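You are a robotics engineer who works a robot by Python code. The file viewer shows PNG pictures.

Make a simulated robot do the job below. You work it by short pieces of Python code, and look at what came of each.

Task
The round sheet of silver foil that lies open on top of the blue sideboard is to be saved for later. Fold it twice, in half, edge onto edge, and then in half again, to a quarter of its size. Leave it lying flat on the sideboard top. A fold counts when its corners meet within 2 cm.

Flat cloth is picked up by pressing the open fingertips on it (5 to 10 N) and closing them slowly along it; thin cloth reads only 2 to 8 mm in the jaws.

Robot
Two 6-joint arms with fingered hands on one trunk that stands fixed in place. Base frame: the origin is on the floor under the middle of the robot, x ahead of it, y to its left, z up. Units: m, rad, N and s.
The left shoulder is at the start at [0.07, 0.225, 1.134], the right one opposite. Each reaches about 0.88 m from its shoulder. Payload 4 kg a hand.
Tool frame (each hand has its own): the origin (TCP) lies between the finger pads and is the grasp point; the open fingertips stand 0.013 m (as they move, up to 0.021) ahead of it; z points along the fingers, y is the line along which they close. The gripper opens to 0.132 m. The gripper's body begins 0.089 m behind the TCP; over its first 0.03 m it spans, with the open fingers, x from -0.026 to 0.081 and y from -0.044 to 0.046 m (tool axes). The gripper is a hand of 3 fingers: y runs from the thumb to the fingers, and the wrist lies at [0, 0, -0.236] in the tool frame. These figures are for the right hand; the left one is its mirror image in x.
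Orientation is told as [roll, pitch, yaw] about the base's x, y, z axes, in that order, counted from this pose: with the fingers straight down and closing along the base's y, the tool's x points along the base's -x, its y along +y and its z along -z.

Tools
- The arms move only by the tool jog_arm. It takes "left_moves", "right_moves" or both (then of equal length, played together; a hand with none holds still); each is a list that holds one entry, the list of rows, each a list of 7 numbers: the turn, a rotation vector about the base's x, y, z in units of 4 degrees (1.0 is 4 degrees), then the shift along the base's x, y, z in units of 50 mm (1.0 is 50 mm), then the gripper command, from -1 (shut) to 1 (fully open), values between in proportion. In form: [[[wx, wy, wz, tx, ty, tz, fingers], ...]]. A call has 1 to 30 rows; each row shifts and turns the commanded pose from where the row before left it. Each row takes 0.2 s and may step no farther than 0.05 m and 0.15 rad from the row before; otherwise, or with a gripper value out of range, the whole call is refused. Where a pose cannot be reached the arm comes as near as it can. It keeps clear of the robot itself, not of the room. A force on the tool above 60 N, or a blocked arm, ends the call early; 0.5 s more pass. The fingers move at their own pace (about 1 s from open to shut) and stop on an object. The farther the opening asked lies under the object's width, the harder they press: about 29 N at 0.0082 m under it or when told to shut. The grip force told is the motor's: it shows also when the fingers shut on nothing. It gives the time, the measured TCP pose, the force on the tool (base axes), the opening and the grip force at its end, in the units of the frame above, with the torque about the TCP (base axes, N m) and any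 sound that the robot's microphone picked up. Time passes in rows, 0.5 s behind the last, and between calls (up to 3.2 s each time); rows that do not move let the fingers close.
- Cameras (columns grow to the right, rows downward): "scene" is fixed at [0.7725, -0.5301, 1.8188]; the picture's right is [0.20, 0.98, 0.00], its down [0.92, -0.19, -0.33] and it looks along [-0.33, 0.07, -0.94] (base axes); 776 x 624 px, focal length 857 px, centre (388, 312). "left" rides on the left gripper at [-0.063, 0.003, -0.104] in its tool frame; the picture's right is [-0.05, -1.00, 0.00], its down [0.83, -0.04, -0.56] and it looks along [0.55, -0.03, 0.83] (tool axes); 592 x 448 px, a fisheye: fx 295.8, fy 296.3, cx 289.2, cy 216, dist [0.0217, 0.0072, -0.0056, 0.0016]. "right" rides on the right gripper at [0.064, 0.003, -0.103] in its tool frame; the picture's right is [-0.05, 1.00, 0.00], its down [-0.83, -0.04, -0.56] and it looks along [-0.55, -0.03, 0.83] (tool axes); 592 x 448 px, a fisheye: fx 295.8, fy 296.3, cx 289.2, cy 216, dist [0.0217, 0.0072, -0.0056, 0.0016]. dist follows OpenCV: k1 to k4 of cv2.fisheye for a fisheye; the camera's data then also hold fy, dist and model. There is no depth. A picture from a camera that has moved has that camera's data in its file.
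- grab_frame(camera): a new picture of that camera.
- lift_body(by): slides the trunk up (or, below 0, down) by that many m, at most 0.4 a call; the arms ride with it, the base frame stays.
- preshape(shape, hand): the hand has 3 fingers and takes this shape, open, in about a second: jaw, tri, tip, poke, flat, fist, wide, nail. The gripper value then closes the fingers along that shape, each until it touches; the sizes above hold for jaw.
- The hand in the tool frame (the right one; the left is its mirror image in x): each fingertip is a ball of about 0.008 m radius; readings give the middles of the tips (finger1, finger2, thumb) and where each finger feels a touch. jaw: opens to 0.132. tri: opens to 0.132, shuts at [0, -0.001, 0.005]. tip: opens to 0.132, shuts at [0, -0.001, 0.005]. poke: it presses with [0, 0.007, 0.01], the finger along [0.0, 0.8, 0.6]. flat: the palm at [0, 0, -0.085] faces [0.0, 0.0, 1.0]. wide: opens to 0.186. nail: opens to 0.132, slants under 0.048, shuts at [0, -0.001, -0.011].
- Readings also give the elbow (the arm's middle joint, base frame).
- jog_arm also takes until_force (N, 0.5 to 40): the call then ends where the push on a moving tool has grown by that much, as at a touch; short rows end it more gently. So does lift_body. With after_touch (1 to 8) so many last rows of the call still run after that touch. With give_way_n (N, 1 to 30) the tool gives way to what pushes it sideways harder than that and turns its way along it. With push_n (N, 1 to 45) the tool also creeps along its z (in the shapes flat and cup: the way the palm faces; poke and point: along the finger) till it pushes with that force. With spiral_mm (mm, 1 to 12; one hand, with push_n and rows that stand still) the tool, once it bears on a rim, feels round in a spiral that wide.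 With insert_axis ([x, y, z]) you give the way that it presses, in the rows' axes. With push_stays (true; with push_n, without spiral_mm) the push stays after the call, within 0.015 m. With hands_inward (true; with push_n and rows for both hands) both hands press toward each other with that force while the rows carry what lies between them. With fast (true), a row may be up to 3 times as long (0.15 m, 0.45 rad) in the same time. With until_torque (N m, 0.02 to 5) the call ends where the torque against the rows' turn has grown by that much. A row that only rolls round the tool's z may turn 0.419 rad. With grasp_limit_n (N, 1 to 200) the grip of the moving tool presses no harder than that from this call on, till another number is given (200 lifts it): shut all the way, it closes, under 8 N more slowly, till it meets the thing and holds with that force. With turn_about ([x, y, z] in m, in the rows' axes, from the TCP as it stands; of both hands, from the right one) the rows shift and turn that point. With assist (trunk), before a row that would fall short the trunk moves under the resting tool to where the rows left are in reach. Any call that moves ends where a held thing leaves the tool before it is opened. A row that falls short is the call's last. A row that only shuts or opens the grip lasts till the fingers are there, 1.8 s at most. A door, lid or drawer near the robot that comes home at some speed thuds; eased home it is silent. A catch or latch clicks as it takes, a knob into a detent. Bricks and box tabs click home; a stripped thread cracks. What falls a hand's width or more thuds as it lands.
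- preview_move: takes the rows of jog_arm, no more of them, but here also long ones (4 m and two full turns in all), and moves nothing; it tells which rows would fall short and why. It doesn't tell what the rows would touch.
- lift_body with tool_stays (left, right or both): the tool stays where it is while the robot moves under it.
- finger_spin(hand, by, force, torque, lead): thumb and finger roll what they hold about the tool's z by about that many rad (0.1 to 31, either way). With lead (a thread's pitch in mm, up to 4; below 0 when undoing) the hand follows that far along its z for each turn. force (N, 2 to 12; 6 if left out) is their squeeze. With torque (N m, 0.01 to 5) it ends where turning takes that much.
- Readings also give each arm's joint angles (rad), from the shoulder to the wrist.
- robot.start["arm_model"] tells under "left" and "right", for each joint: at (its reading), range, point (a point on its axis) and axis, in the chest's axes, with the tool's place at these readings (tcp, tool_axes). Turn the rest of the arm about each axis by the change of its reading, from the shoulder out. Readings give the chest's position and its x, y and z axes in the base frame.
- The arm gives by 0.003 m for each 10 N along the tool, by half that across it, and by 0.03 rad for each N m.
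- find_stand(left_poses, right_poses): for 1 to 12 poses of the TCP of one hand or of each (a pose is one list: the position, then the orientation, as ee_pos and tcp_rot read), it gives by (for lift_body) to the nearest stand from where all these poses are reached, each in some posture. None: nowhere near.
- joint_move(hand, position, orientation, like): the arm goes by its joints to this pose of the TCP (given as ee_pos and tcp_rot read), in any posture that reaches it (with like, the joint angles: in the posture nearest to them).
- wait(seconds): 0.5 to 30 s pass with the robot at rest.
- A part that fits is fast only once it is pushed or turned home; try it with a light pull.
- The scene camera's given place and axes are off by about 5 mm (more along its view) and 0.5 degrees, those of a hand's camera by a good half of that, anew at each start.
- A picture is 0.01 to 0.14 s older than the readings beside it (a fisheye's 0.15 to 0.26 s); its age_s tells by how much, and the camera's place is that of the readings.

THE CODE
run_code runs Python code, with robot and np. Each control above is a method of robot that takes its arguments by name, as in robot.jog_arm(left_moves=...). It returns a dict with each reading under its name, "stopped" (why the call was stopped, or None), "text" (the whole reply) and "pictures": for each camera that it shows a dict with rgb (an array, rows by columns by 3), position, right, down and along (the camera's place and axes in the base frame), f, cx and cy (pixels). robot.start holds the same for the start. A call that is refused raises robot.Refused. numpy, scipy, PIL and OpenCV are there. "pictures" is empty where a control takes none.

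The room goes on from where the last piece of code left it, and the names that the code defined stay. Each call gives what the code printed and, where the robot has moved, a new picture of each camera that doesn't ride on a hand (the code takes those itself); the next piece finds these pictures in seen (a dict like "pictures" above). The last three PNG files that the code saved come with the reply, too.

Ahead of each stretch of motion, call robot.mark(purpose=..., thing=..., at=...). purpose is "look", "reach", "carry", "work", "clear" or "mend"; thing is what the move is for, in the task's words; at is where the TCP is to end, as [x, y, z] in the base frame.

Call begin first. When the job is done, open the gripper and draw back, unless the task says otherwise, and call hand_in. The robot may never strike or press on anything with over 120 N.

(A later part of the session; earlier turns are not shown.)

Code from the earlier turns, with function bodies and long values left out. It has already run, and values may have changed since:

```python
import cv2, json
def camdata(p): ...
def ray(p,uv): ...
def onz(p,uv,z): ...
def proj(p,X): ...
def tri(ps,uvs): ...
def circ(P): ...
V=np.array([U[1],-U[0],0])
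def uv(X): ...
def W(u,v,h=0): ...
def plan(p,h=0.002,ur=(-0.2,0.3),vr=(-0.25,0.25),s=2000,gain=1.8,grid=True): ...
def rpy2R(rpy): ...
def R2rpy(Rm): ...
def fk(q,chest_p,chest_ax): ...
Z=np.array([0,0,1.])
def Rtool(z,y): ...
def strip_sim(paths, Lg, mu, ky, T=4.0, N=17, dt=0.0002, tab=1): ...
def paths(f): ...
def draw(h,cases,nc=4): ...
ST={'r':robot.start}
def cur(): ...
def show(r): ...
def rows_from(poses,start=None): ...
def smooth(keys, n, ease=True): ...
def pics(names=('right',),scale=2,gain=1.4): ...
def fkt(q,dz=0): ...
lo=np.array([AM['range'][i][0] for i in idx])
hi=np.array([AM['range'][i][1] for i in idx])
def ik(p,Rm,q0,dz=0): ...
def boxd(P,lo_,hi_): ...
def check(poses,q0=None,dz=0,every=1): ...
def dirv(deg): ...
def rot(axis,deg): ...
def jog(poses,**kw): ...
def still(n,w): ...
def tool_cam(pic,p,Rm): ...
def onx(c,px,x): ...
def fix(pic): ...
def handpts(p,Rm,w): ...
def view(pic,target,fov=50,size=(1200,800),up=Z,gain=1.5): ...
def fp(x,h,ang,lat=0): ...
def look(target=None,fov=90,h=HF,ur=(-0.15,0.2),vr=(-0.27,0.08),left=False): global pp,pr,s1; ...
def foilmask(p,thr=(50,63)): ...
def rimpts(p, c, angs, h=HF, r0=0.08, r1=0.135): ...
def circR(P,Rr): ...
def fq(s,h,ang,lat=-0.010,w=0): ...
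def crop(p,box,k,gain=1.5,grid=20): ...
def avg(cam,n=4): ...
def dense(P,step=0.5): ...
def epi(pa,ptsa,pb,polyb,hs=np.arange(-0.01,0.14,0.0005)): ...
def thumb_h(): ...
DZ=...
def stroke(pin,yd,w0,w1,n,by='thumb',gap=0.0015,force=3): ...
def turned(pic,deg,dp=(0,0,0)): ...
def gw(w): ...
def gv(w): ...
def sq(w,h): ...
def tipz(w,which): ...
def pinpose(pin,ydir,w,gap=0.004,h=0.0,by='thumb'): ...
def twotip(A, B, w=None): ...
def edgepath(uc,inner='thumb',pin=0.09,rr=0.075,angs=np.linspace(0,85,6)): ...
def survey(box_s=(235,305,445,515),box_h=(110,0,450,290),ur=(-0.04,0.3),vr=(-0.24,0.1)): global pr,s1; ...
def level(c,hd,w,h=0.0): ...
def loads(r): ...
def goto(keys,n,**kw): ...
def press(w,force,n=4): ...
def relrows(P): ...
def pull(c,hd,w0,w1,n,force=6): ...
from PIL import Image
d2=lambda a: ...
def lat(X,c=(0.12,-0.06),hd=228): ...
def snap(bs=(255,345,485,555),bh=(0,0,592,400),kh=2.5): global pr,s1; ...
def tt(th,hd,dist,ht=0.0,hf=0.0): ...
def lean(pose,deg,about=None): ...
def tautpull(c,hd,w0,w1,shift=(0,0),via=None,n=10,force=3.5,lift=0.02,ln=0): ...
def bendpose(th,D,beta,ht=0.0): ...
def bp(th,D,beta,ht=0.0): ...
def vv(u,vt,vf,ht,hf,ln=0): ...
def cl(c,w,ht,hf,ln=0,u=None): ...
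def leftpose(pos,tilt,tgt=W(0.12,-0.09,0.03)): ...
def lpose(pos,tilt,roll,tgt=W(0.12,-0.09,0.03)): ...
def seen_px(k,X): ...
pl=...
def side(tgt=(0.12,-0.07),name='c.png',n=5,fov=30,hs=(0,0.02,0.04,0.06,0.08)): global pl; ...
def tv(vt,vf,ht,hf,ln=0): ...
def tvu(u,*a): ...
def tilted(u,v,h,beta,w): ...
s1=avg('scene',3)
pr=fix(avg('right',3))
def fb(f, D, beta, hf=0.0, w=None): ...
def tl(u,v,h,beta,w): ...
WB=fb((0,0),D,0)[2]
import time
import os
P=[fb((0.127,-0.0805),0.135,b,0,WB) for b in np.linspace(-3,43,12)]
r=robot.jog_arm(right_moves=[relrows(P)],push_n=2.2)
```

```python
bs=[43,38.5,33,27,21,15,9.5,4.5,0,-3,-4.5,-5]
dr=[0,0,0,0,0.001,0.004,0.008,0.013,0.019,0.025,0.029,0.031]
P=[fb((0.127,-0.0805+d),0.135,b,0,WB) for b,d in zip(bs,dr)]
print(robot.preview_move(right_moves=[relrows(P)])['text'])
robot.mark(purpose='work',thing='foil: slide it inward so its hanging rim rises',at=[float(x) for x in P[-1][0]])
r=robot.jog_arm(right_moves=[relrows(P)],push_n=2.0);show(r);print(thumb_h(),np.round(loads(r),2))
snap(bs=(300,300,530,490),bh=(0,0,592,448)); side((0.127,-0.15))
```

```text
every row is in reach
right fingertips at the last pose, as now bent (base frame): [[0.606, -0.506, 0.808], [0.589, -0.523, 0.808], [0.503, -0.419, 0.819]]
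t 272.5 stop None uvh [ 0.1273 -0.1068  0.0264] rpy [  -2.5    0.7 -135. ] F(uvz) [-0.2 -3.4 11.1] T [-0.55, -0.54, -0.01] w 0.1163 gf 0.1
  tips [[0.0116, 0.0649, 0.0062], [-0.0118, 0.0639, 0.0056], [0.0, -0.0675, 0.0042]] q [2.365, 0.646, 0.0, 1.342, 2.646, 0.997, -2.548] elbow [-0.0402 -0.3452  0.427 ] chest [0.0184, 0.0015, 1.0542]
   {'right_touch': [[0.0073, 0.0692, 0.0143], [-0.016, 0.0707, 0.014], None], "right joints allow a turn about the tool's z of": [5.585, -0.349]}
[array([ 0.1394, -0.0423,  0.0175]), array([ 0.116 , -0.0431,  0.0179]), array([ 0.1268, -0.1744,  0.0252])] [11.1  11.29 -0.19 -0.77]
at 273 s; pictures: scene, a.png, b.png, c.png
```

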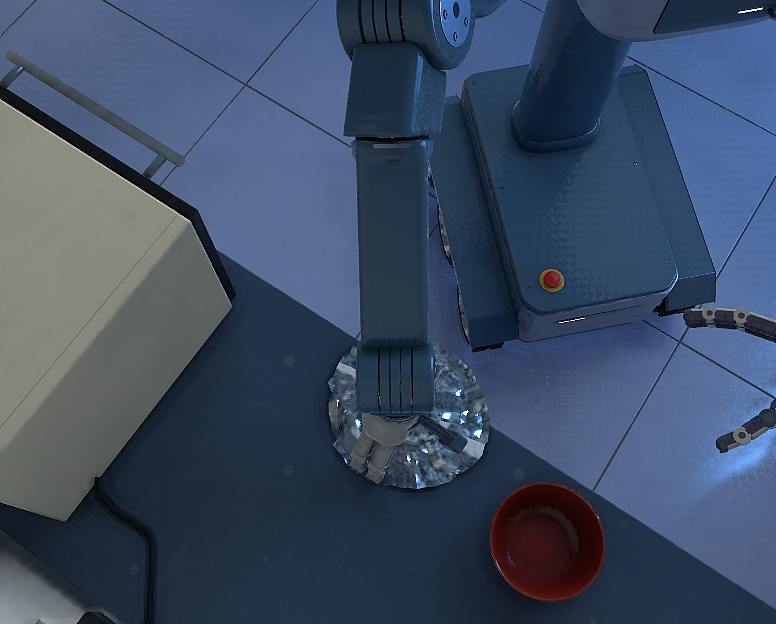

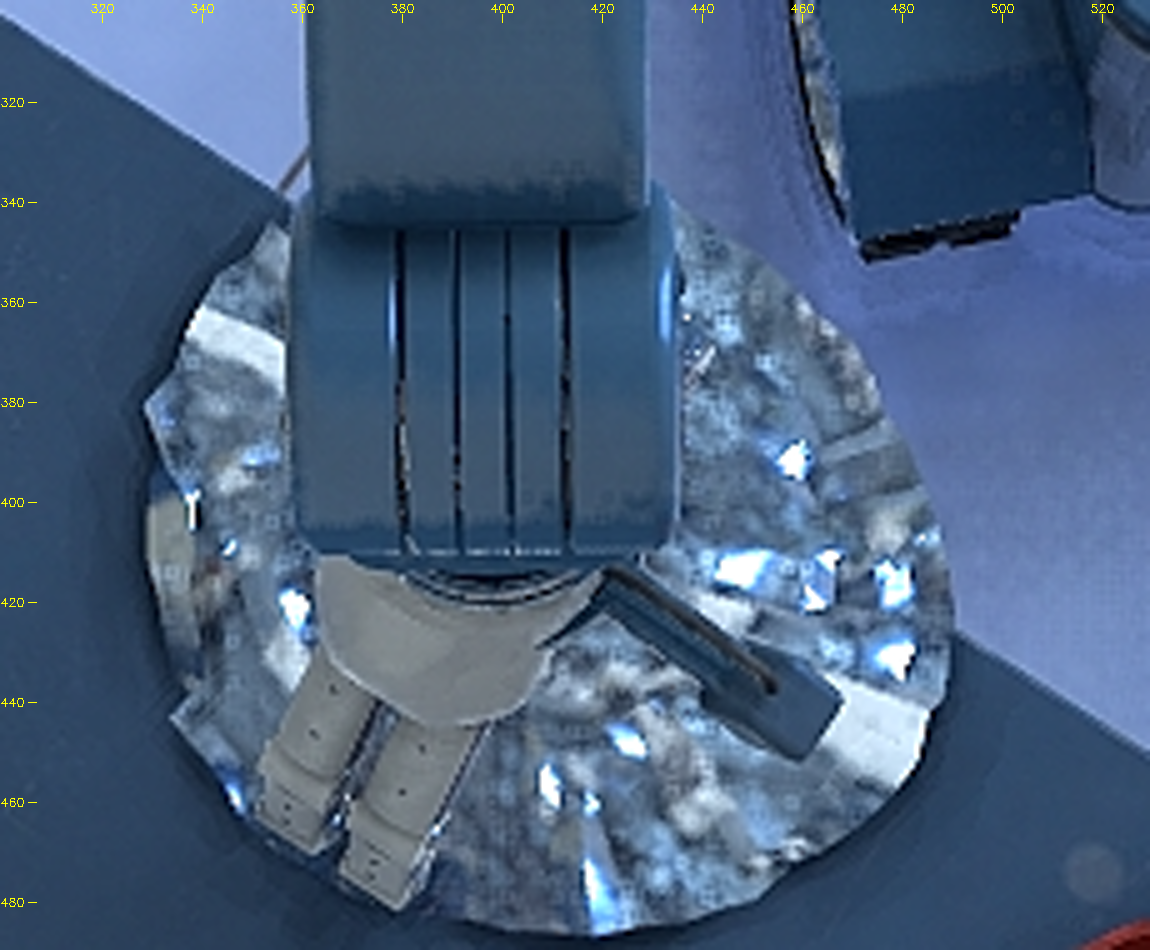

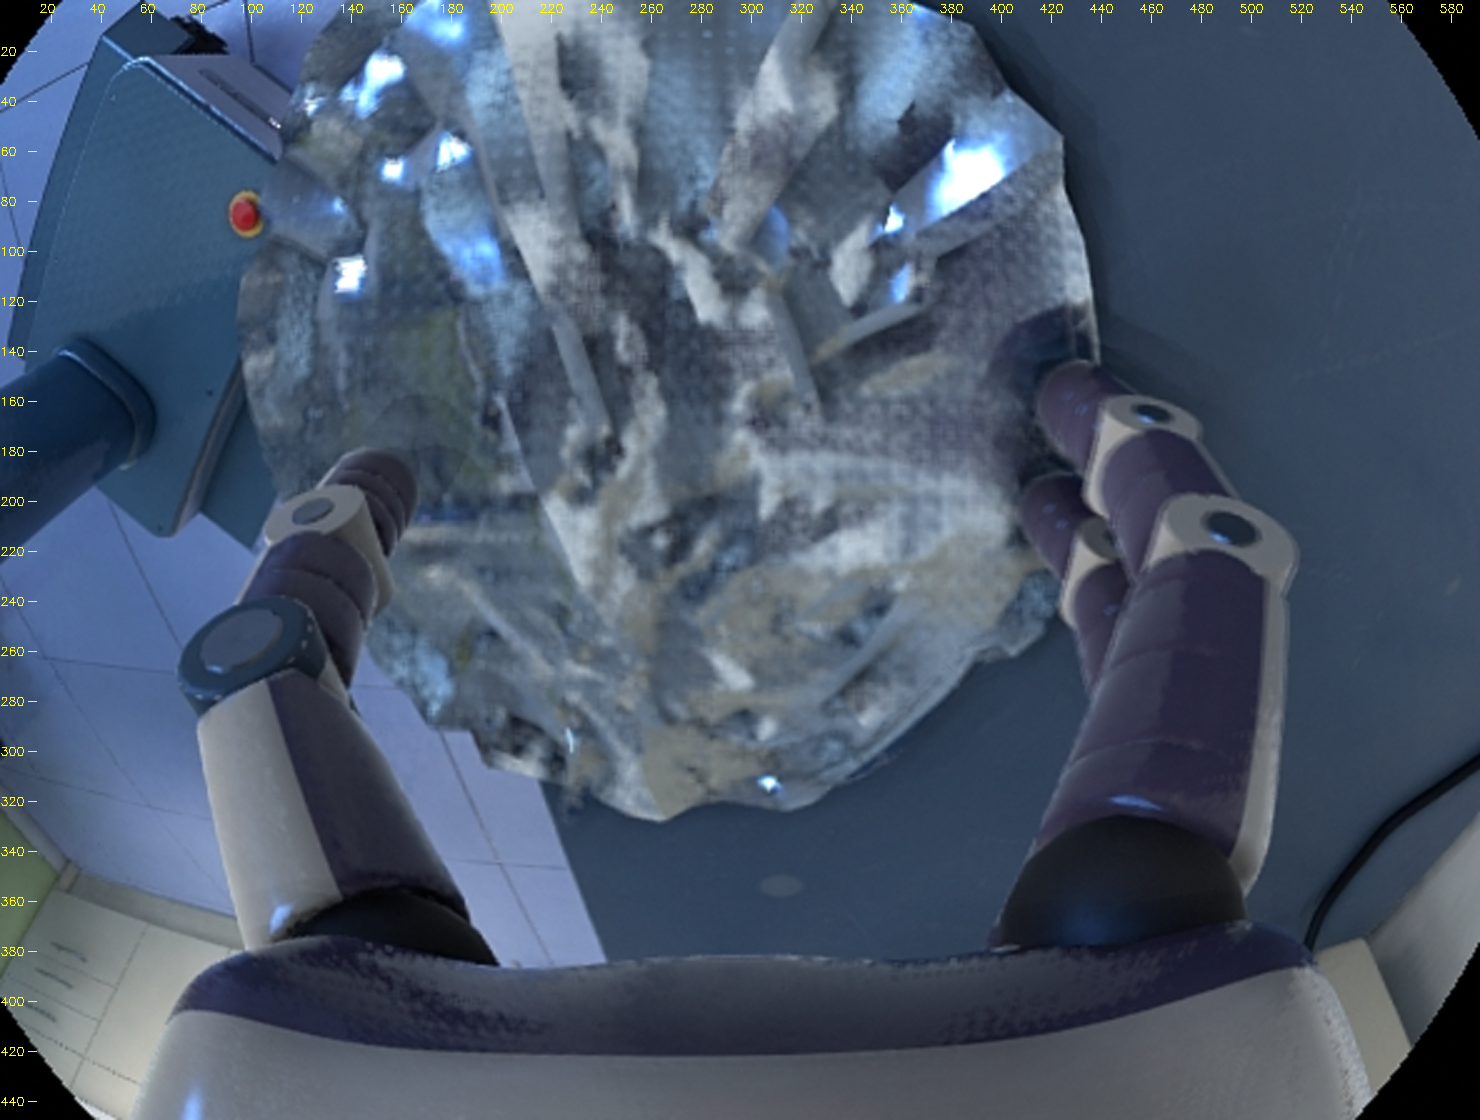

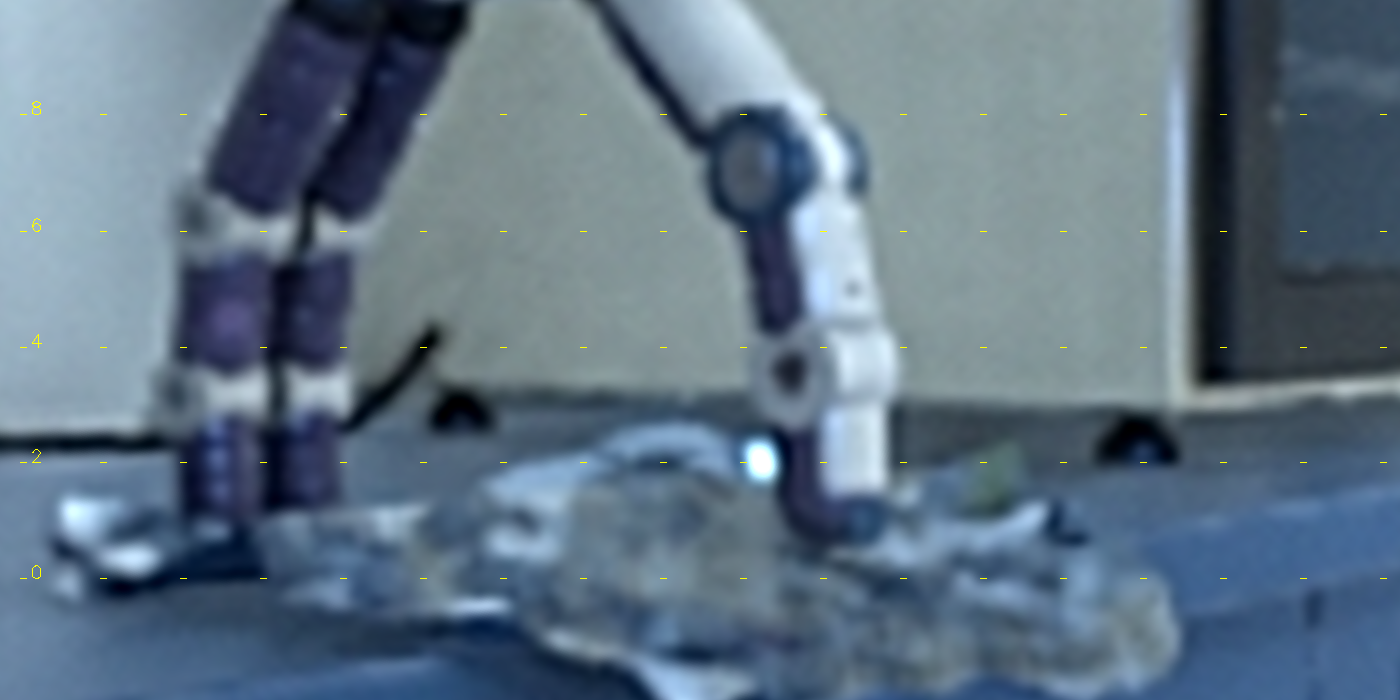

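```python
import shutil;print(shutil.which('gcc'),shutil.which('cc'),shutil.which('clang'),shutil.which('tcc'))
# outer rim: hand-camera rays against the side camera
print(uv(np.array(pr['position'])),uv(np.array(pl['position'])))
for px in [(96,135),(100,160),(99,110),(112,200),(120,50)]:
    print(px,[np.round(uv(onz(pr,np.array([px],float),0.79+h))[0],3) for h in (0.01,0.0,-0.01,-0.02)])
side((0.127,-0.17),fov=36,hs=(-0.02,0,0.02,0.04))
Image.fromarray(plan(s1,0.005,(-0.02,0.28),(-0.28,0.02),3500,1.5)).save('a.png')
```

```text
None None None None
[[ 0.1884 -0.0985  0.1292]] [[ 0.4874 -0.4203  0.0632]]
(96, 135) [array([ 0.159, -0.201,  0.01 ]), array([ 0.157, -0.21 ,  0.   ]), array([ 0.154, -0.218, -0.01 ]), array([ 0.152, -0.227, -0.02 ])]
(100, 160) [array([ 0.146, -0.204,  0.01 ]), array([ 0.142, -0.212,  0.   ]), array([ 0.138, -0.221, -0.01 ]), array([ 0.135, -0.23 , -0.02 ])]
(99, 110) [array([ 0.171, -0.195,  0.01 ]), array([ 0.17 , -0.203,  0.   ]), array([ 0.168, -0.212, -0.01 ]), array([ 0.167, -0.22 , -0.02 ])]
(112, 200) [array([ 0.122, -0.205,  0.01 ]), array([ 0.116, -0.214,  0.   ]), array([ 0.111, -0.222, -0.01 ]), array([ 0.105, -0.231, -0.02 ])]
(120, 50) [array([ 0.196, -0.177,  0.01 ]), array([ 0.197, -0.183,  0.   ]), array([ 0.197, -0.19 , -0.01 ]), array([ 0.198, -0.196, -0.02 ])]
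at 273 s; pictures: c.png, a.png
```

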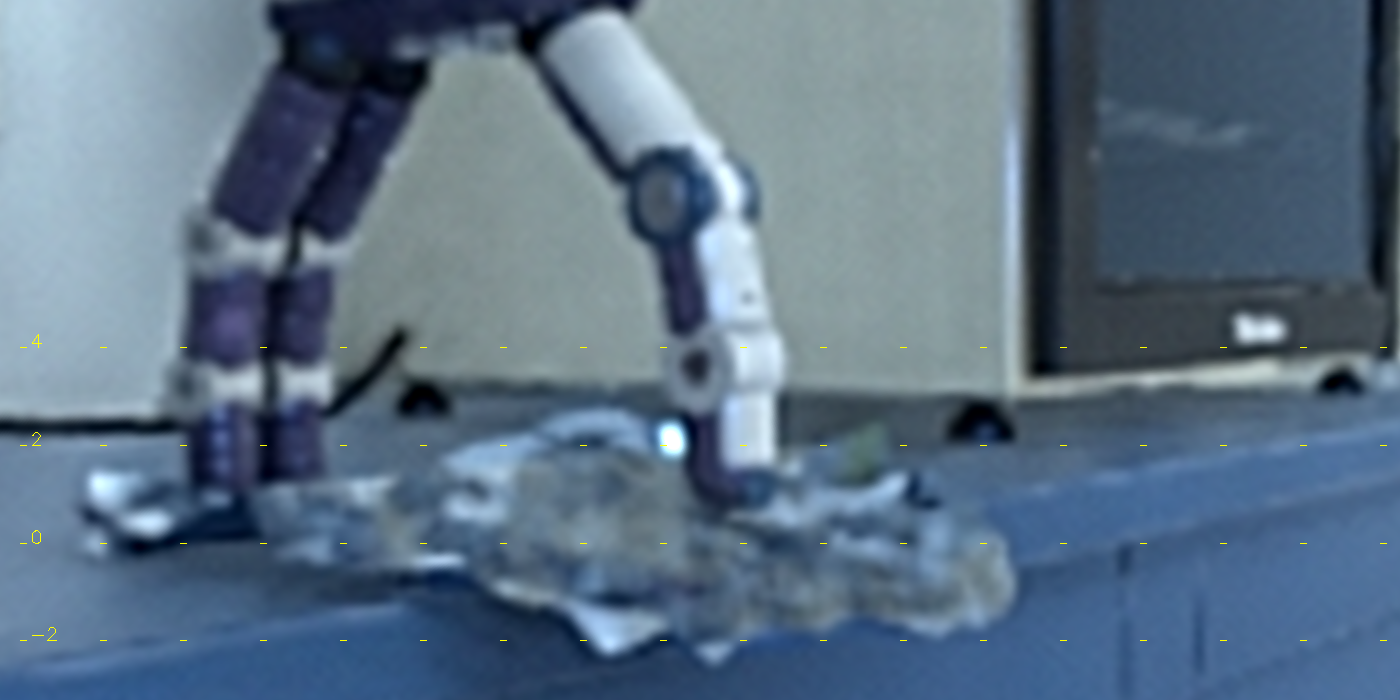

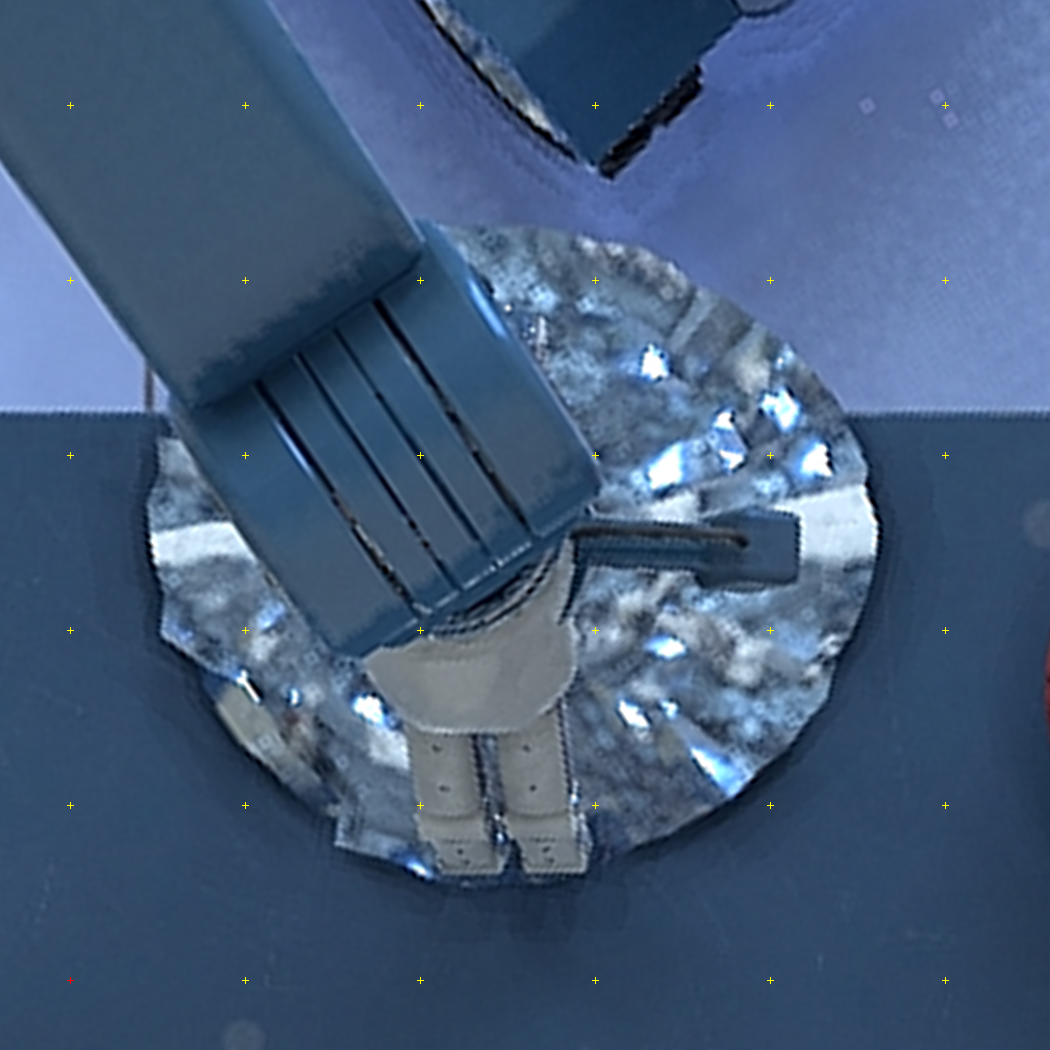

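```python
def sim2(X0,th0,Lg,mu,ky,drive,T,dt=4e-4,edge=-0.165,nh=8,damp=15,L=0.205):
    B,N,_=X0.shape;a=L/(N-1);s=np.arange(N)*a
    w=2*np.sqrt(np.maximum((L/2)**2-(s-L/2)**2,0.028**2));m=(w*a);mi=1/m
    x=X0[...,0].T.copy();y=X0[...,1].T.copy();vx=np.zeros_like(x);vy=np.zeros_like(x);th0=th0.T.copy()
    kb=(Lg**3*9.81)[None]*w[1:-1,None]/a;ey=ky[None]*a;mi=mi[:,None]
    ks=0.25*m.min()/dt**2;n=int(T/dt);hist=[]
    for i in range(n):
        ex=x[1:]-x[:-1];ez=y[1:]-y[:-1];l=np.sqrt(ex*ex+ez*ez);tx=ex/l;ty=ez/l;nx=-ty/l;ny=tx/l
        f=ks*(l-a)
        th=np.arctan2(tx[:-1]*ty[1:]-ty[:-1]*tx[1:],tx[:-1]*tx[1:]+ty[:-1]*ty[1:])
        e=np.clip(th-th0,-ey,ey);th0=th-e;M=kb*e
        Q=np.zeros_like(l);Q[1:]+=M;Q[:-1]-=M
        gx=f*tx+Q*nx;gy=f*ty+Q*ny
        Fx=np.zeros_like(x);Fy=np.zeros_like(x);Fx[:-1]+=gx;Fx[1:]-=gx;Fy[:-1]+=gy;Fy[1:]-=gy
        if edge is not None:
            al=((edge-x[:-1])*tx-y[:-1]*ty)/l;dn=(edge-x[:-1])*(-ty)-y[:-1]*tx
            c=(al>=0)&(al<1)&(dn>0)&(dn<0.004)&(tx>-0.1);fn=0.3*ks*dn*c
            Fx[:-1]+=fn*(1-al)*-ty;Fx[1:]+=fn*al*-ty;Fy[:-1]+=fn*(1-al)*tx;Fy[1:]+=fn*al*tx
        vx+=dt*Fx*mi;vy+=dt*(Fy*mi-9.81);vx*=1-dt*damp;vy*=1-dt*damp
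        pen=np.maximum(-(y/dt+vy),0)
        if edge is not None: pen*=(x>edge)&(y>-0.001)
        vy+=pen;vx-=np.clip(vx,-mu[None]*pen,mu[None]*pen)
        x+=dt*vx;y+=dt*vy
        drive(i/n,x,y,vx,vy,a)
        if (i+1)%(n//nh)==0: hist.append(np.stack([x.T,y.T],-1))
    return hist,th0.T
N=13;Ls=0.205;a_=Ls/(N-1)
G=np.array([(l,k) for l in (0.035,0.045,0.055,0.065) for k in (8,14,22,35)]);B=len(G)
X0=np.zeros((B,N,2));X0[:,:,0]=-0.165-0.04+np.arange(N)*a_
def drv(t,x,y,vx,vy,a):
    off=np.interp(t,[0,0.25,0.65,0.85,1],[0,-0.0625,-0.0625,-0.0255,-0.0255])
    x[-2]=-0.205+(N-2)*a+off;y[-2]=0;vx[-2]=0;vy[-2]=0
    if 0.375<t<0.6:
        lim=np.interp(t,[0.375,0.47,0.5,0.6],[-0.25,-0.171,-0.171,-0.25]);k=x[1]<lim;x[1]=np.where(k,lim,x[1]);vx[1]=np.where(k,0,vx[1])
t0=time.time();H,tp=sim2(X0,np.zeros((B,N-2)),G[:,0],np.full(B,0.3),G[:,1],drv,8.0);print(time.time()-t0)
for b in range(B):
    ang=lambda h:np.degrees(np.arctan2(-h[b,0,1],-0.165-h[b,0,0]))
    print(G[b],'droop %.0f bent %.0f back %.0f | rim v %.3f h %.3f crest %.3f plastic %.0f'%(ang(H[2]),ang(H[3]),ang(H[4]),H[7][b,0,0],H[7][b,0,1],H[7][b,:,1].max(),np.degrees(tp[b].sum())))
```

```text
5.499864816665649
[0.035 8.   ] droop 98 bent 98 back 98 | rim v -0.172 h -0.067 crest 0.001 plastic -84
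[ 0.035 14.   ] droop 97 bent 97 back 97 | rim v -0.181 h -0.062 crest 0.004 plastic -95
[ 0.035 22.   ] droop 84 bent 88 back 84 | rim v -0.197 h -0.056 crest 0.006 plastic -89
[ 0.035 35.   ] droop 73 bent 88 back 75 | rim v -0.207 h -0.050 crest 0.004 plastic -44
[0.045 8.   ] droop 98 bent 98 back 98 | rim v -0.177 h -0.065 crest 0.003 plastic -85
[ 0.045 14.   ] droop 78 bent 88 back 81 | rim v -0.180 h -0.063 crest 0.005 plastic -105
[ 0.045 22.   ] droop 63 bent 88 back 71 | rim v -0.210 h -0.045 crest 0.009 plastic -69
[ 0.045 35.   ] droop 58 bent 89 back 59 | rim v -0.223 h -0.031 crest 0.003 plastic -10
[0.055 8.   ] droop 79 bent 88 back 83 | rim v -0.192 h -0.058 crest 0.008 plastic -84
[ 0.055 14.   ] droop 56 bent 87 back 70 | rim v -0.207 h -0.044 crest 0.013 plastic -85
[ 0.055 22.   ] droop 44 bent 88 back 59 | rim v -0.220 h -0.033 crest 0.009 plastic -44
[ 0.055 35.   ] droop 44 bent 89 back 44 | rim v -0.228 h -0.017 crest 0.001 plastic 0
[0.065 8.   ] droop 58 bent 87 back 75 | rim v -0.193 h -0.056 crest 0.010 plastic -81
[ 0.065 14.   ] droop 32 bent 88 back 63 | rim v -0.210 h -0.039 crest 0.016 plastic -80
[ 0.065 22.   ] droop 32 bent 89 back 48 | rim v -0.226 h -0.022 crest 0.007 plastic -27
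[ 0.065 35.   ] droop 32 bent 90 back 32 | rim v -0.230 h -0.011 crest 0.000 plastic 0
at 273 s; pictures: none, as the robot has not moved
```

```python
def drawH(H,bs,name,labels,cols=4,xr=(-0.26,0.1),yr=(-0.03,0.22),s=950):
    wd=int((xr[1]-xr[0])*s);hd=int((yr[1]-yr[0])*s);rows=(len(bs)+cols-1)//cols
    im=np.full((hd*rows,wd*cols,3),255,np.uint8)
    for j,b in enumerate(bs):
        ox,oy=(j%cols)*wd,(j//cols)*hd;P=lambda x,y:(int(ox+(x-xr[0])*s),int(oy+(yr[1]-y)*s))
        cv2.line(im,P(-0.165,0),P(xr[1]-0.005,0),(150,150,150),1)
        for k,h in enumerate(H):
            c=(255,0,0) if k==len(H)-1 else (int(200-200*k/len(H)),int(200-120*k/len(H)),255)
            pts=np.array([P(*p) for p in h[b]],np.int32);cv2.polylines(im,[pts],False,c,2 if k>=len(H)-2 else 1,cv2.LINE_AA)
            cv2.circle(im,tuple(int(q) for q in pts[len(pts)//2]),3,c,-1)
        cv2.putText(im,labels[j],(ox+3,oy+14),0,0.42,(0,0,0),1)
    Image.fromarray(im).save(name)
def jack(par,keys,ip=1,T=8.0,nh=10,rel=0.86):
    # par rows: Lg,ky,mu,seed(deg),clamp ; keys[B,K,3]: v,height,beta at even times up to rel-0.02
    B=len(par);X0=np.zeros((B,N,2));X0[:,:,0]=-0.222+np.arange(N)*a_
    th0=np.zeros((B,N-2));c=(N-2)//2;th0[:,c]=-np.radians(par[:,3])*0.5;th0[:,c-1]=th0[:,c+1]=-np.radians(par[:,3])*0.25
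    K=keys.shape[1];cl=par[:,4]>0
    def drv(t,x,y,vx,vy,a):
        if t>rel: return
        q=min(t/(rel-0.04),1)*(K-1);k=min(int(q),K-2);p=keys[:,k]+(keys[:,k+1]-keys[:,k])*(q-k);b=np.radians(p[:,2])
        x[ip]=p[:,0];y[ip]=p[:,1];vx[ip]=0;vy[ip]=0
        x[ip-1]=np.where(cl,p[:,0]-a*np.sin(b),x[ip-1]);y[ip-1]=np.where(cl,p[:,1]+a*np.cos(b),y[ip-1]);vx[ip-1]*=~cl;vy[ip-1]*=~cl
    return sim2(X0,th0,par[:,0],par[:,2],par[:,1],drv,T,edge=None,nh=nh,damp=10)
par=np.array([(l,k,m,s,c) for c in (0,1) for (l,k) in ((0.05,24),(0.06,24),(0.065,16),(0.06,32)) for (m,s) in ((0.3,25),(0.3,5))],float)
key=np.array([(-0.205,0,90),(-0.19,0.07,70),(-0.165,0.14,45),(-0.135,0.19,30),(-0.11,0.18,30),(-0.115,0.14,40),(-0.125,0.10,50),(-0.13,0.06,60),(-0.13,0.02,60)])
H,tp=jack(par,np.repeat(key[None],len(par),0),nh=12)
drawH(H[2:10]+H[-1:],range(len(par)),'a.png',['%s p%.0f'%(par[b],np.degrees(tp[b,2:].sum())) for b in range(len(par))])
print(np.round(np.degrees(tp)).astype(int))
```

```text
[[   0    0    0  -75  -46  -13   -6    0    0    0    0]
 [   0    0    0    0   -1   -2  145    0    0   44    0]
 [   0    0    0    0   -6  -12   -6    0    0    0    0]
 [   0    0    0    0   -1   -3   -1    0    0    0    0]
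 [   0    0    0    0   -6  -13   -6    0    0    0    0]
 [   0    0    0    0  -47  -66  -21    0  -23    0    0]
 [   0    0    0    0   -6  -12   -6    0    0    0    0]
 [   0    0    0    0   -1   -3   -1    0    0    0    0]
 [  14    0    0  -44  -59  -33   -6    0    0    0    0]
 [  16    0    0  -69  -38  -44   -1    0    0    0    0]
 [   9    0    0  -42  -73  -12   -6    0    0    0    0]
 [   4    0    0  -73  -61   -3   -1    0    0    0    0]
 [  26    0    0  -65  -44  -45   -6    0    0    0    0]
 [   0    0    0    0   -1  -10 -125  -10  -36    0    0]
 [   3    0    0  -55  -50  -12   -6    0    0    0    0]
 [   0    0    0  -77  -40   -2   -1    0    0    0    0]]
at 273 s; pictures: a.png
```

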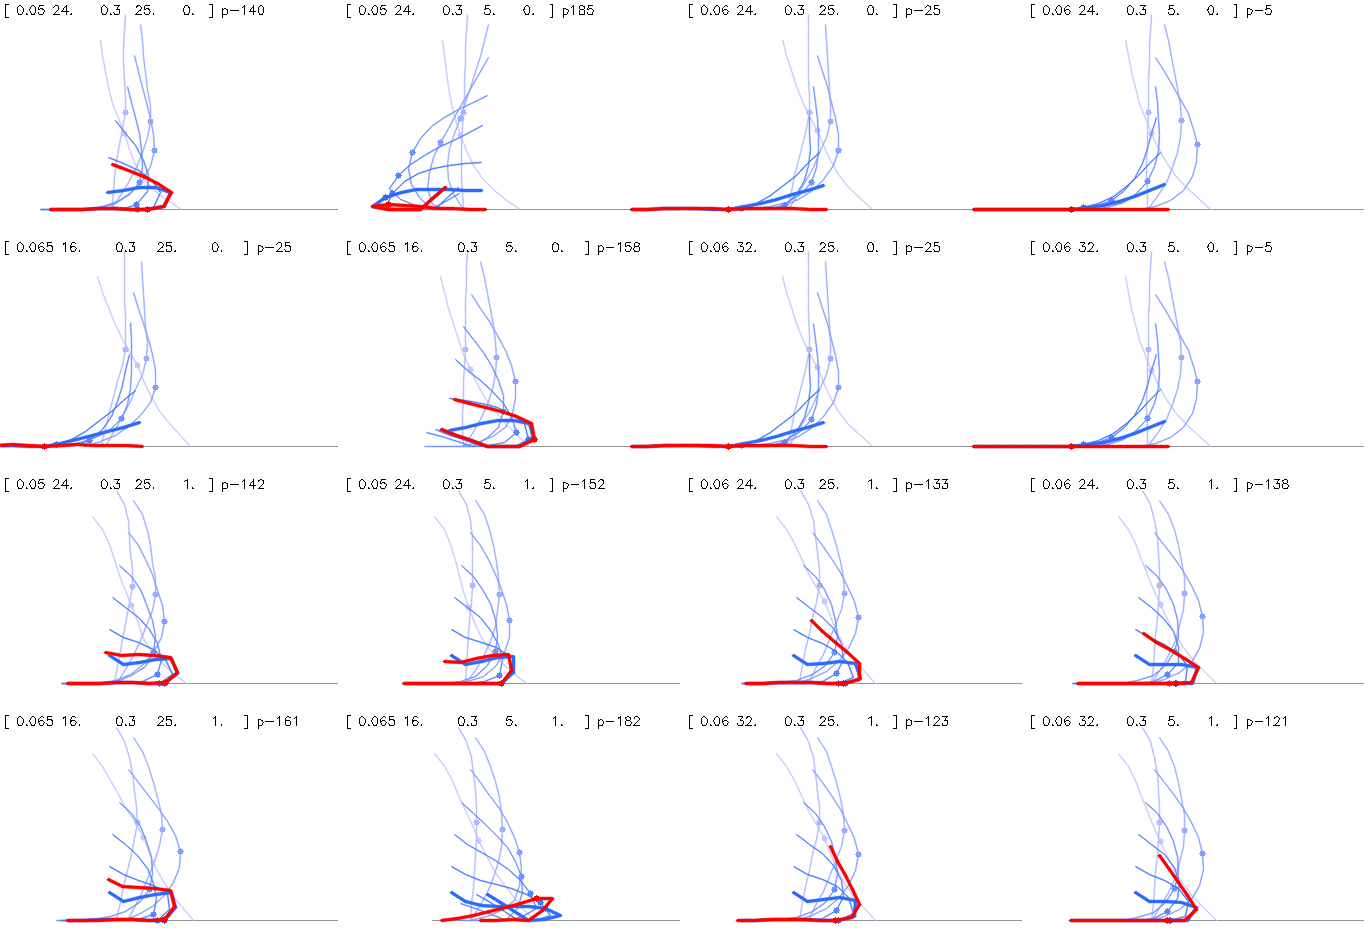

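```python
q00=np.array([2.381,0.635,0,2.094,0.731,0.843,-0.644])
for v in (-0.2,-0.14,-0.08):
    print('v',v)
    for h in (0.0,0.03,0.08,0.14,0.18,0.21):
        out=[];q=q00.copy()
        for b in (0,15,30,45,60,75,90,105):
            p,Rm,_=tl(0.127,v,h,b,0);q1,ep,er=ik(p,Rm,q00,DZ)
            ok=ep<0.002 and er<0.01
            out.append('%3d:%s'%(b,('%.2f/%.2f/%.2f'%(q1[0],q1[3],q1[5]) if ok else '  --  %.3f   '%ep)))
        print(' h',h,' '.join(out))
print(lo,hi)
```

```text
v -0.2
 h 0.0   0:2.56/1.82/0.79  15:2.63/2.05/0.69  30:2.60/2.23/0.76  45:2.47/2.34/0.97  60:2.26/2.37/1.27  75:2.03/2.31/1.57  90:1.82/2.17/1.85 105:  --  0.005   
 h 0.03   0:2.64/1.83/0.86  15:2.72/2.06/0.75  30:2.70/2.24/0.79  45:2.58/2.37/0.96  60:2.38/2.42/1.24  75:2.14/2.37/1.55  90:1.92/2.25/1.84 105:  --  0.005   
 h 0.08   0:2.75/1.81/0.98  15:2.85/2.05/0.85  30:2.86/2.24/0.84  45:2.77/2.39/0.95  60:2.58/2.47/1.18  75:2.34/2.46/1.50  90:2.10/2.37/1.82 105:  --  0.005   
 h 0.14   0:2.85/1.77/1.11  15:2.97/2.00/0.95  30:  --  0.007     45:2.97/2.38/0.91  60:2.83/2.50/1.10  75:  --  0.004     90:2.33/2.48/1.75 105:  --  0.004   
 h 0.18   0:2.91/1.71/1.20  15:  --  0.008     30:  --  0.019     45:  --  0.017     60:2.97/2.49/1.03  75:  --  0.008     90:  --  0.004    105:  --  0.002   
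 h 0.21   0:2.93/1.66/1.27  15:  --  0.013     30:  --  0.027     45:  --  0.030     60:  --  0.014     75:  --  0.008     90:  --  0.008    105:2.37/2.47/2.01
v -0.14
 h 0.0   0:2.43/1.57/0.84  15:2.54/1.83/0.67  30:2.55/2.03/0.69  45:2.46/2.16/0.90  60:2.28/2.21/1.20  75:2.07/2.17/1.51  90:1.86/2.04/1.79 105:1.67/1.85/2.01
 h 0.03   0:2.50/1.57/0.91  15:2.62/1.83/0.73  30:2.65/2.04/0.74  45:2.57/2.19/0.91  60:2.40/2.26/1.19  75:2.18/2.23/1.50  90:1.96/2.12/1.79 105:  --  0.002   
 h 0.08   0:2.60/1.56/1.02  15:2.73/1.82/0.84  30:2.79/2.04/0.80  45:2.74/2.21/0.93  60:2.59/2.31/1.17  75:2.37/2.31/1.48  90:2.13/2.23/1.78 105:  --  0.003   
 h 0.14   0:2.70/1.51/1.16  15:2.84/1.78/0.95  30:2.92/2.01/0.87  45:2.91/2.20/0.93  60:2.80/2.33/1.13  75:2.60/2.38/1.42  90:2.36/2.33/1.74 105:  --  0.002   
 h 0.18   0:2.74/1.45/1.25  15:2.90/1.73/1.03  30:  --  0.003     45:  --  0.005     60:2.93/2.32/1.09  75:2.75/2.40/1.37  90:2.52/2.38/1.70 105:2.28/2.28/2.00
 h 0.21   0:2.77/1.40/1.32  15:2.93/1.68/1.08  30:  --  0.009     45:  --  0.014     60:  --  0.005     75:2.86/2.40/1.32  90:2.63/2.40/1.65 105:2.40/2.32/1.97
v -0.08
 h 0.0   0:2.26/1.26/0.94  15:2.41/1.57/0.66  30:2.47/1.80/0.60  45:2.42/1.96/0.77  60:2.28/2.03/1.07  75:2.08/2.00/1.38  90:1.87/1.89/1.66 105:1.67/1.69/1.88
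 h 0.03   0:2.33/1.26/1.00  15:2.49/1.58/0.73  30:2.55/1.82/0.65  45:2.51/1.98/0.79  60:2.38/2.07/1.06  75:2.19/2.06/1.38  90:1.97/1.96/1.67 105:1.77/1.78/1.90
 h 0.08   0:2.42/1.25/1.10  15:2.59/1.57/0.83  30:2.68/1.82/0.73  45:2.67/2.00/0.82  60:2.56/2.12/1.06  75:2.37/2.14/1.35  90:2.15/2.07/1.65 105:1.94/1.91/1.91
 h 0.14   0:2.50/1.19/1.24  15:2.69/1.52/0.96  30:2.80/1.79/0.81  45:2.82/2.00/0.85  60:2.75/2.14/1.04  75:2.58/2.19/1.31  90:2.36/2.16/1.61 105:2.14/2.04/1.89
 h 0.18   0:2.54/1.13/1.33  15:2.74/1.47/1.04  30:2.86/1.75/0.87  45:2.91/1.97/0.86  60:2.86/2.13/1.02  75:2.72/2.21/1.28  90:2.51/2.20/1.57 105:2.29/2.11/1.86
 h 0.21   0:2.55/1.07/1.41  15:2.76/1.42/1.11  30:2.90/1.71/0.91  45:2.96/1.94/0.87  60:2.93/2.11/1.00  75:2.81/2.21/1.25  90:2.62/2.23/1.54 105:2.40/2.15/1.82
[-1.15192 -0.40143  0.03491 -2.86234 -2.00713 -3.00197] [2.96706 2.56563 2.51327 2.86234 2.00713 3.00197]
at 273 s; pictures: none, as the robot has not moved
```

```python
par=np.array([(l,k,m,s,c) for c in (0,1) for (l,k) in ((0.05,24),(0.06,24),(0.065,16),(0.06,32)) for (m,s) in ((0.25,30),(0.4,12))],float)
def mk(z):
    k=np.array([(-0.205,0,90),(-0.17,0.08,70),(-0.13,0.15,45),(-0.10,0.195,30),(-0.10,0.175,30),(-0.11,0.14,40),(-0.115,0.10,50),(-0.115,0.06,55),(-0.115,0.02,50)],float)
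    k[2,0]+=z[0]*0.015;k[3,1]+=np.clip(z[1],-3,2)*0.008;k[4:,0]+=np.cumsum(z[2:7])*0.008;k[2:,2]=np.clip(k[2:,2]+z[7:14]*12,0,95);k[-1,2]=min(k[-1,2],60)
    return k
def score(H,tp):
    t=-np.degrees(tp[:,1:]);pos=np.maximum(t,0);s=(np.arange(2,N-1))*a_
    cen=(pos*s).sum(1)/np.maximum(pos.sum(1),1)-Ls/2;tot=t.sum(1);bad=np.maximum(-t,0).sum(1)
    return np.minimum(np.abs(cen)*200,6)+np.clip(150-tot,0,130)/15+np.minimum(bad/20,5),cen,tot
rng=np.random.default_rng(0);zm=np.zeros(14);zs=np.ones(14);t0=time.time()
def gen(npop=30):
    global zm,zs
    Zs=zm+zs*rng.standard_normal((npop,14));Zs[0]=zm
    K=np.repeat(np.array([mk(z) for z in Zs]),len(par),0);H,tp=jack(np.tile(par,(npop,1)),K,T=6.0,nh=1,rel=1.0)
    sc=score(H,tp)[0].reshape(npop,-1).mean(1);o=np.argsort(sc)[:7];zm=Zs[o].mean(0);zs=0.7*zs+0.3*np.maximum(Zs[o].std(0)*1.2,0.2)
    print(round(time.time()-t0),'mean-path',sc[0].round(2),'best',sc[o[0]].round(2))
while time.time()-t0<45: gen()
print(mk(zm).round(3))
```

```text
5 mean-path 6.39 best 5.26
11 mean-path 5.68 best 4.61
17 mean-path 4.79 best 4.63
23 mean-path 4.59 best 4.5
28 mean-path 4.49 best 4.41
34 mean-path 4.51 best 4.29
41 mean-path 4.48 best 4.34
49 mean-path 4.44 best 4.34
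[[-0.205  0.    90.   ]
 [-0.17   0.08  70.   ]
 [-0.158  0.15  44.79 ]
 [-0.1    0.204  5.42 ]
 [-0.085  0.175  0.   ]
 [-0.089  0.14  47.715]
 [-0.077  0.1   62.553]
 [-0.084  0.06  63.034]
 [-0.07   0.02  60.   ]]
at 273 s; pictures: none, as the robot has not moved
```

```python
key=mk(zm)
H,tp=jack(par,np.repeat(key[None],len(par),0),nh=12)
sc,cen,tot=score(H,tp)
drawH(H[2:10]+H[-1:],range(len(par)),'a.png',['%s p%.0f c%.1f'%(par[b],tot[b],cen[b]*100) for b in range(len(par))])
key=np.array([(-0.205,0,90),(-0.17,0.08,70),(-0.13,0.15,45),(-0.10,0.195,30),(-0.10,0.175,30),(-0.11,0.14,45),(-0.115,0.10,60),(-0.115,0.06,65),(-0.11,0.02,60)],float)
H,tp=jack(par,np.repeat(key[None],len(par),0),nh=12)
sc,cen,tot=score(H,tp)
drawH(H[2:10]+H[-1:],range(len(par)),'b.png',['%s p%.0f c%.1f'%(par[b],tot[b],cen[b]*100) for b in range(len(par))])
```

```text
at 273 s; pictures: a.png, b.png
```

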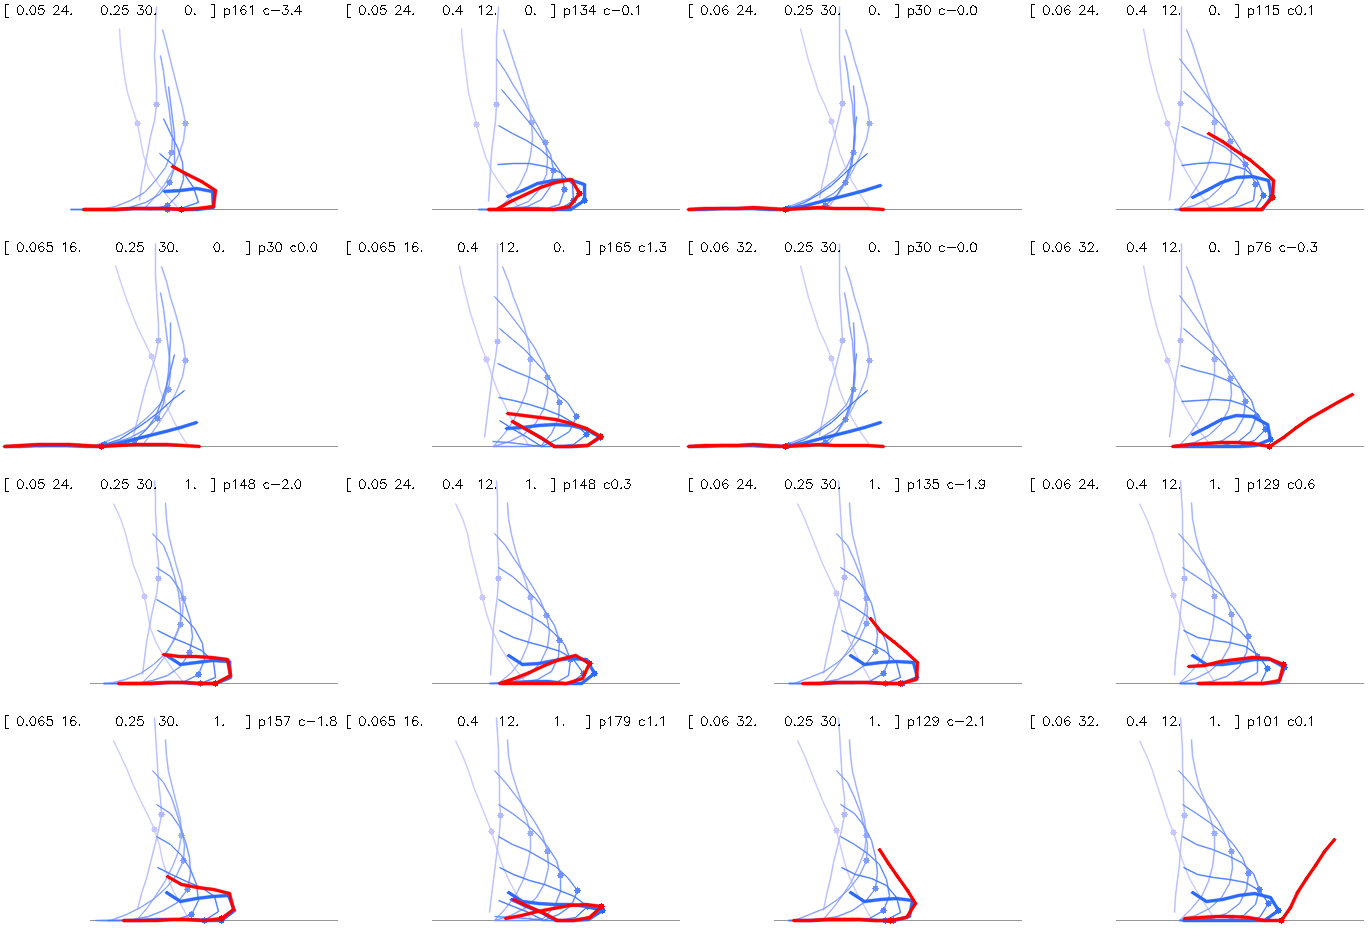

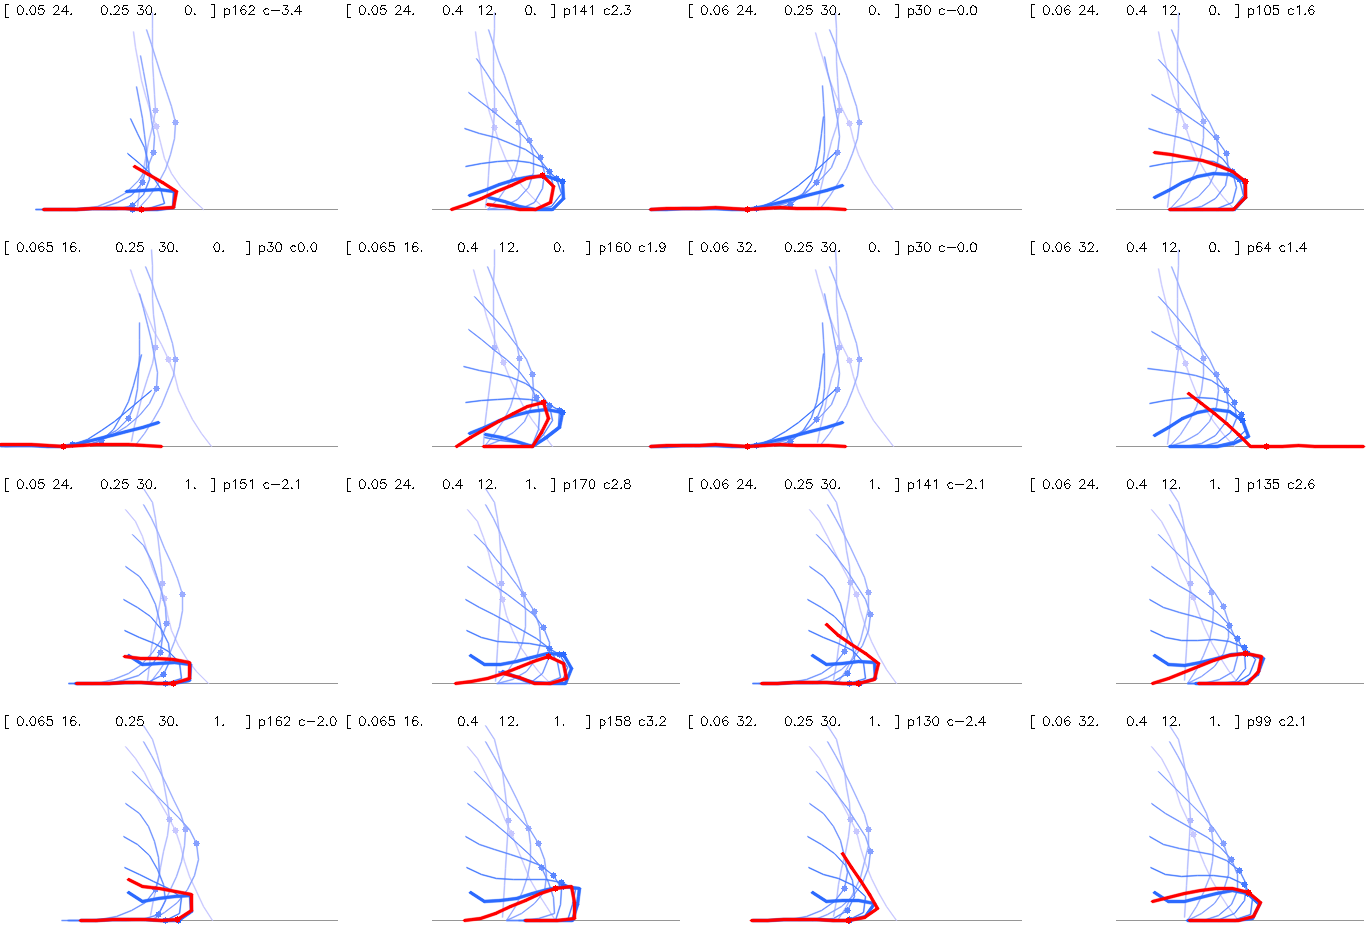

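```python
p0,Ra=cur()
K=[(p0+0.022*Z-0.006*V,Ra,WB),tl(0.127,-0.205,0.062,35,0.095),tl(0.127,-0.238,0.018,78,0.062),tl(0.127,-0.204,0.007,90,0.045)]
P=smooth([(p0,Ra,WB)]+K,20)
for p,Rm,w in P: print(np.round(uv(p+Rm@np.array([0,-w/2-0.009,0.004]))[0],3),np.round(uv(p+Rm@np.array([0,w/2+0.008,0.005]))[0],3),round(w,3))
print(robot.preview_move(right_moves=[rows_from(P)])['text'])
```

```text
[ 0.127 -0.176  0.037] [ 0.128 -0.043  0.03 ] 0.117
[ 0.127 -0.18   0.047] [ 0.128 -0.046  0.04 ] 0.117
[ 0.127 -0.185  0.046] [ 0.128 -0.053  0.047] 0.115
[ 0.127 -0.193  0.044] [ 0.128 -0.064  0.055] 0.112
[ 0.127 -0.204  0.041] [ 0.128 -0.079  0.063] 0.109
[ 0.127 -0.217  0.038] [ 0.127 -0.098  0.071] 0.106
[ 0.127 -0.23   0.034] [ 0.127 -0.119  0.078] 0.103
[ 0.127 -0.242  0.031] [ 0.127 -0.139  0.084] 0.099
[ 0.127 -0.249  0.027] [ 0.127 -0.155  0.089] 0.096
[ 0.127 -0.25   0.022] [ 0.127 -0.168  0.092] 0.091
[ 0.127 -0.251  0.016] [ 0.127 -0.18   0.09 ] 0.086
[ 0.127 -0.251  0.007] [ 0.127 -0.192  0.085] 0.081
[ 0.127 -0.251 -0.001] [ 0.127 -0.202  0.079] 0.076
[ 0.127 -0.249 -0.009] [ 0.127 -0.211  0.072] 0.072
[ 0.127 -0.247 -0.015] [ 0.127 -0.218  0.064] 0.068
[ 0.127 -0.244 -0.02 ] [ 0.127 -0.223  0.058] 0.064
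[ 0.127 -0.24  -0.023] [ 0.127 -0.225  0.052] 0.059
[ 0.127 -0.227 -0.024] [ 0.127 -0.218  0.047] 0.054
[ 0.127 -0.212 -0.024] [ 0.127 -0.208  0.042] 0.049
[ 0.127 -0.2   -0.024] [ 0.127 -0.199  0.038] 0.045
every row is in reach
right fingertips at the last pose, as now bent (base frame): [[0.5, -0.4, 0.857], [0.483, -0.417, 0.857], [0.488, -0.404, 0.723]]
at 273 s; pictures: scene
```

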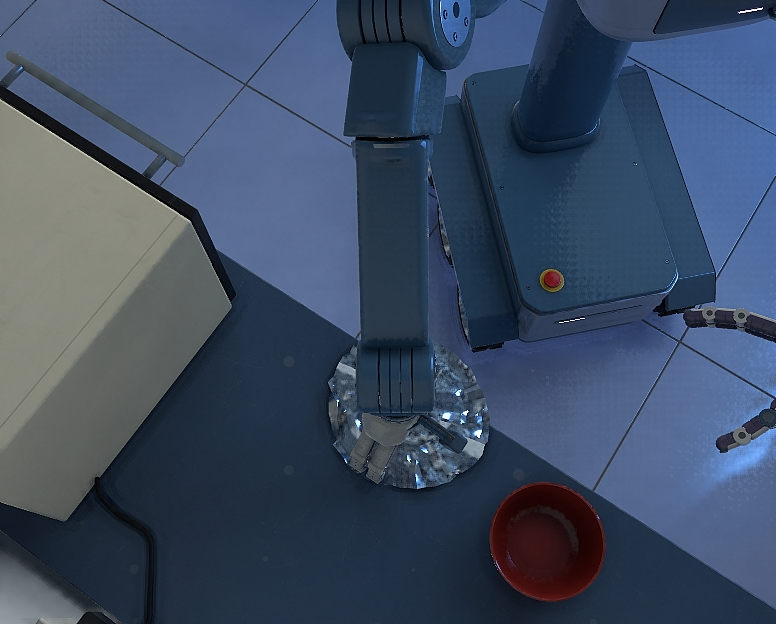

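```python
P=[(p,Rm,WB if i<3 else w) for i,(p,Rm,w) in enumerate(P)]
robot.mark(purpose='reach',thing='foil: its overhanging rim',at=[float(x) for x in P[-1][0]])
r=jog(P);ST['w']=0.045;print(thumb_h())
snap(bs=(300,300,530,490),bh=(0,0,592,448)); side((0.127,-0.17),fov=36,hs=(-0.02,0,0.02,0.04))
```

```text
t 277.5 stop None uvh [ 0.1248 -0.2031  0.0007] rpy [  88.1    0.2 -135.8] F(uvz) [-0.4  0.3 -0.1] T [0.0, 0.0, -0.01] w 0.0454 gf 0.1
  tips [[0.0118, 0.0294, 0.0044], [-0.0112, 0.0301, 0.0052], [-0.0006, -0.031, 0.0042]] q [1.847, 0.052, 0.0, 2.199, 0.78, 1.815, 0.251] elbow [ 0.1666 -0.3856  0.3219] chest [0.0203, 0.0009, 1.0537]
   {"right joints allow a turn about the tool's z of": [2.793, -3.142]}
[array([ 0.1365, -0.1976,  0.03  ]), array([ 0.1135, -0.1969,  0.0306]), array([ 0.1243, -0.1999, -0.0304])]
at 277 s; pictures: scene, a.png, b.png, c.png
```

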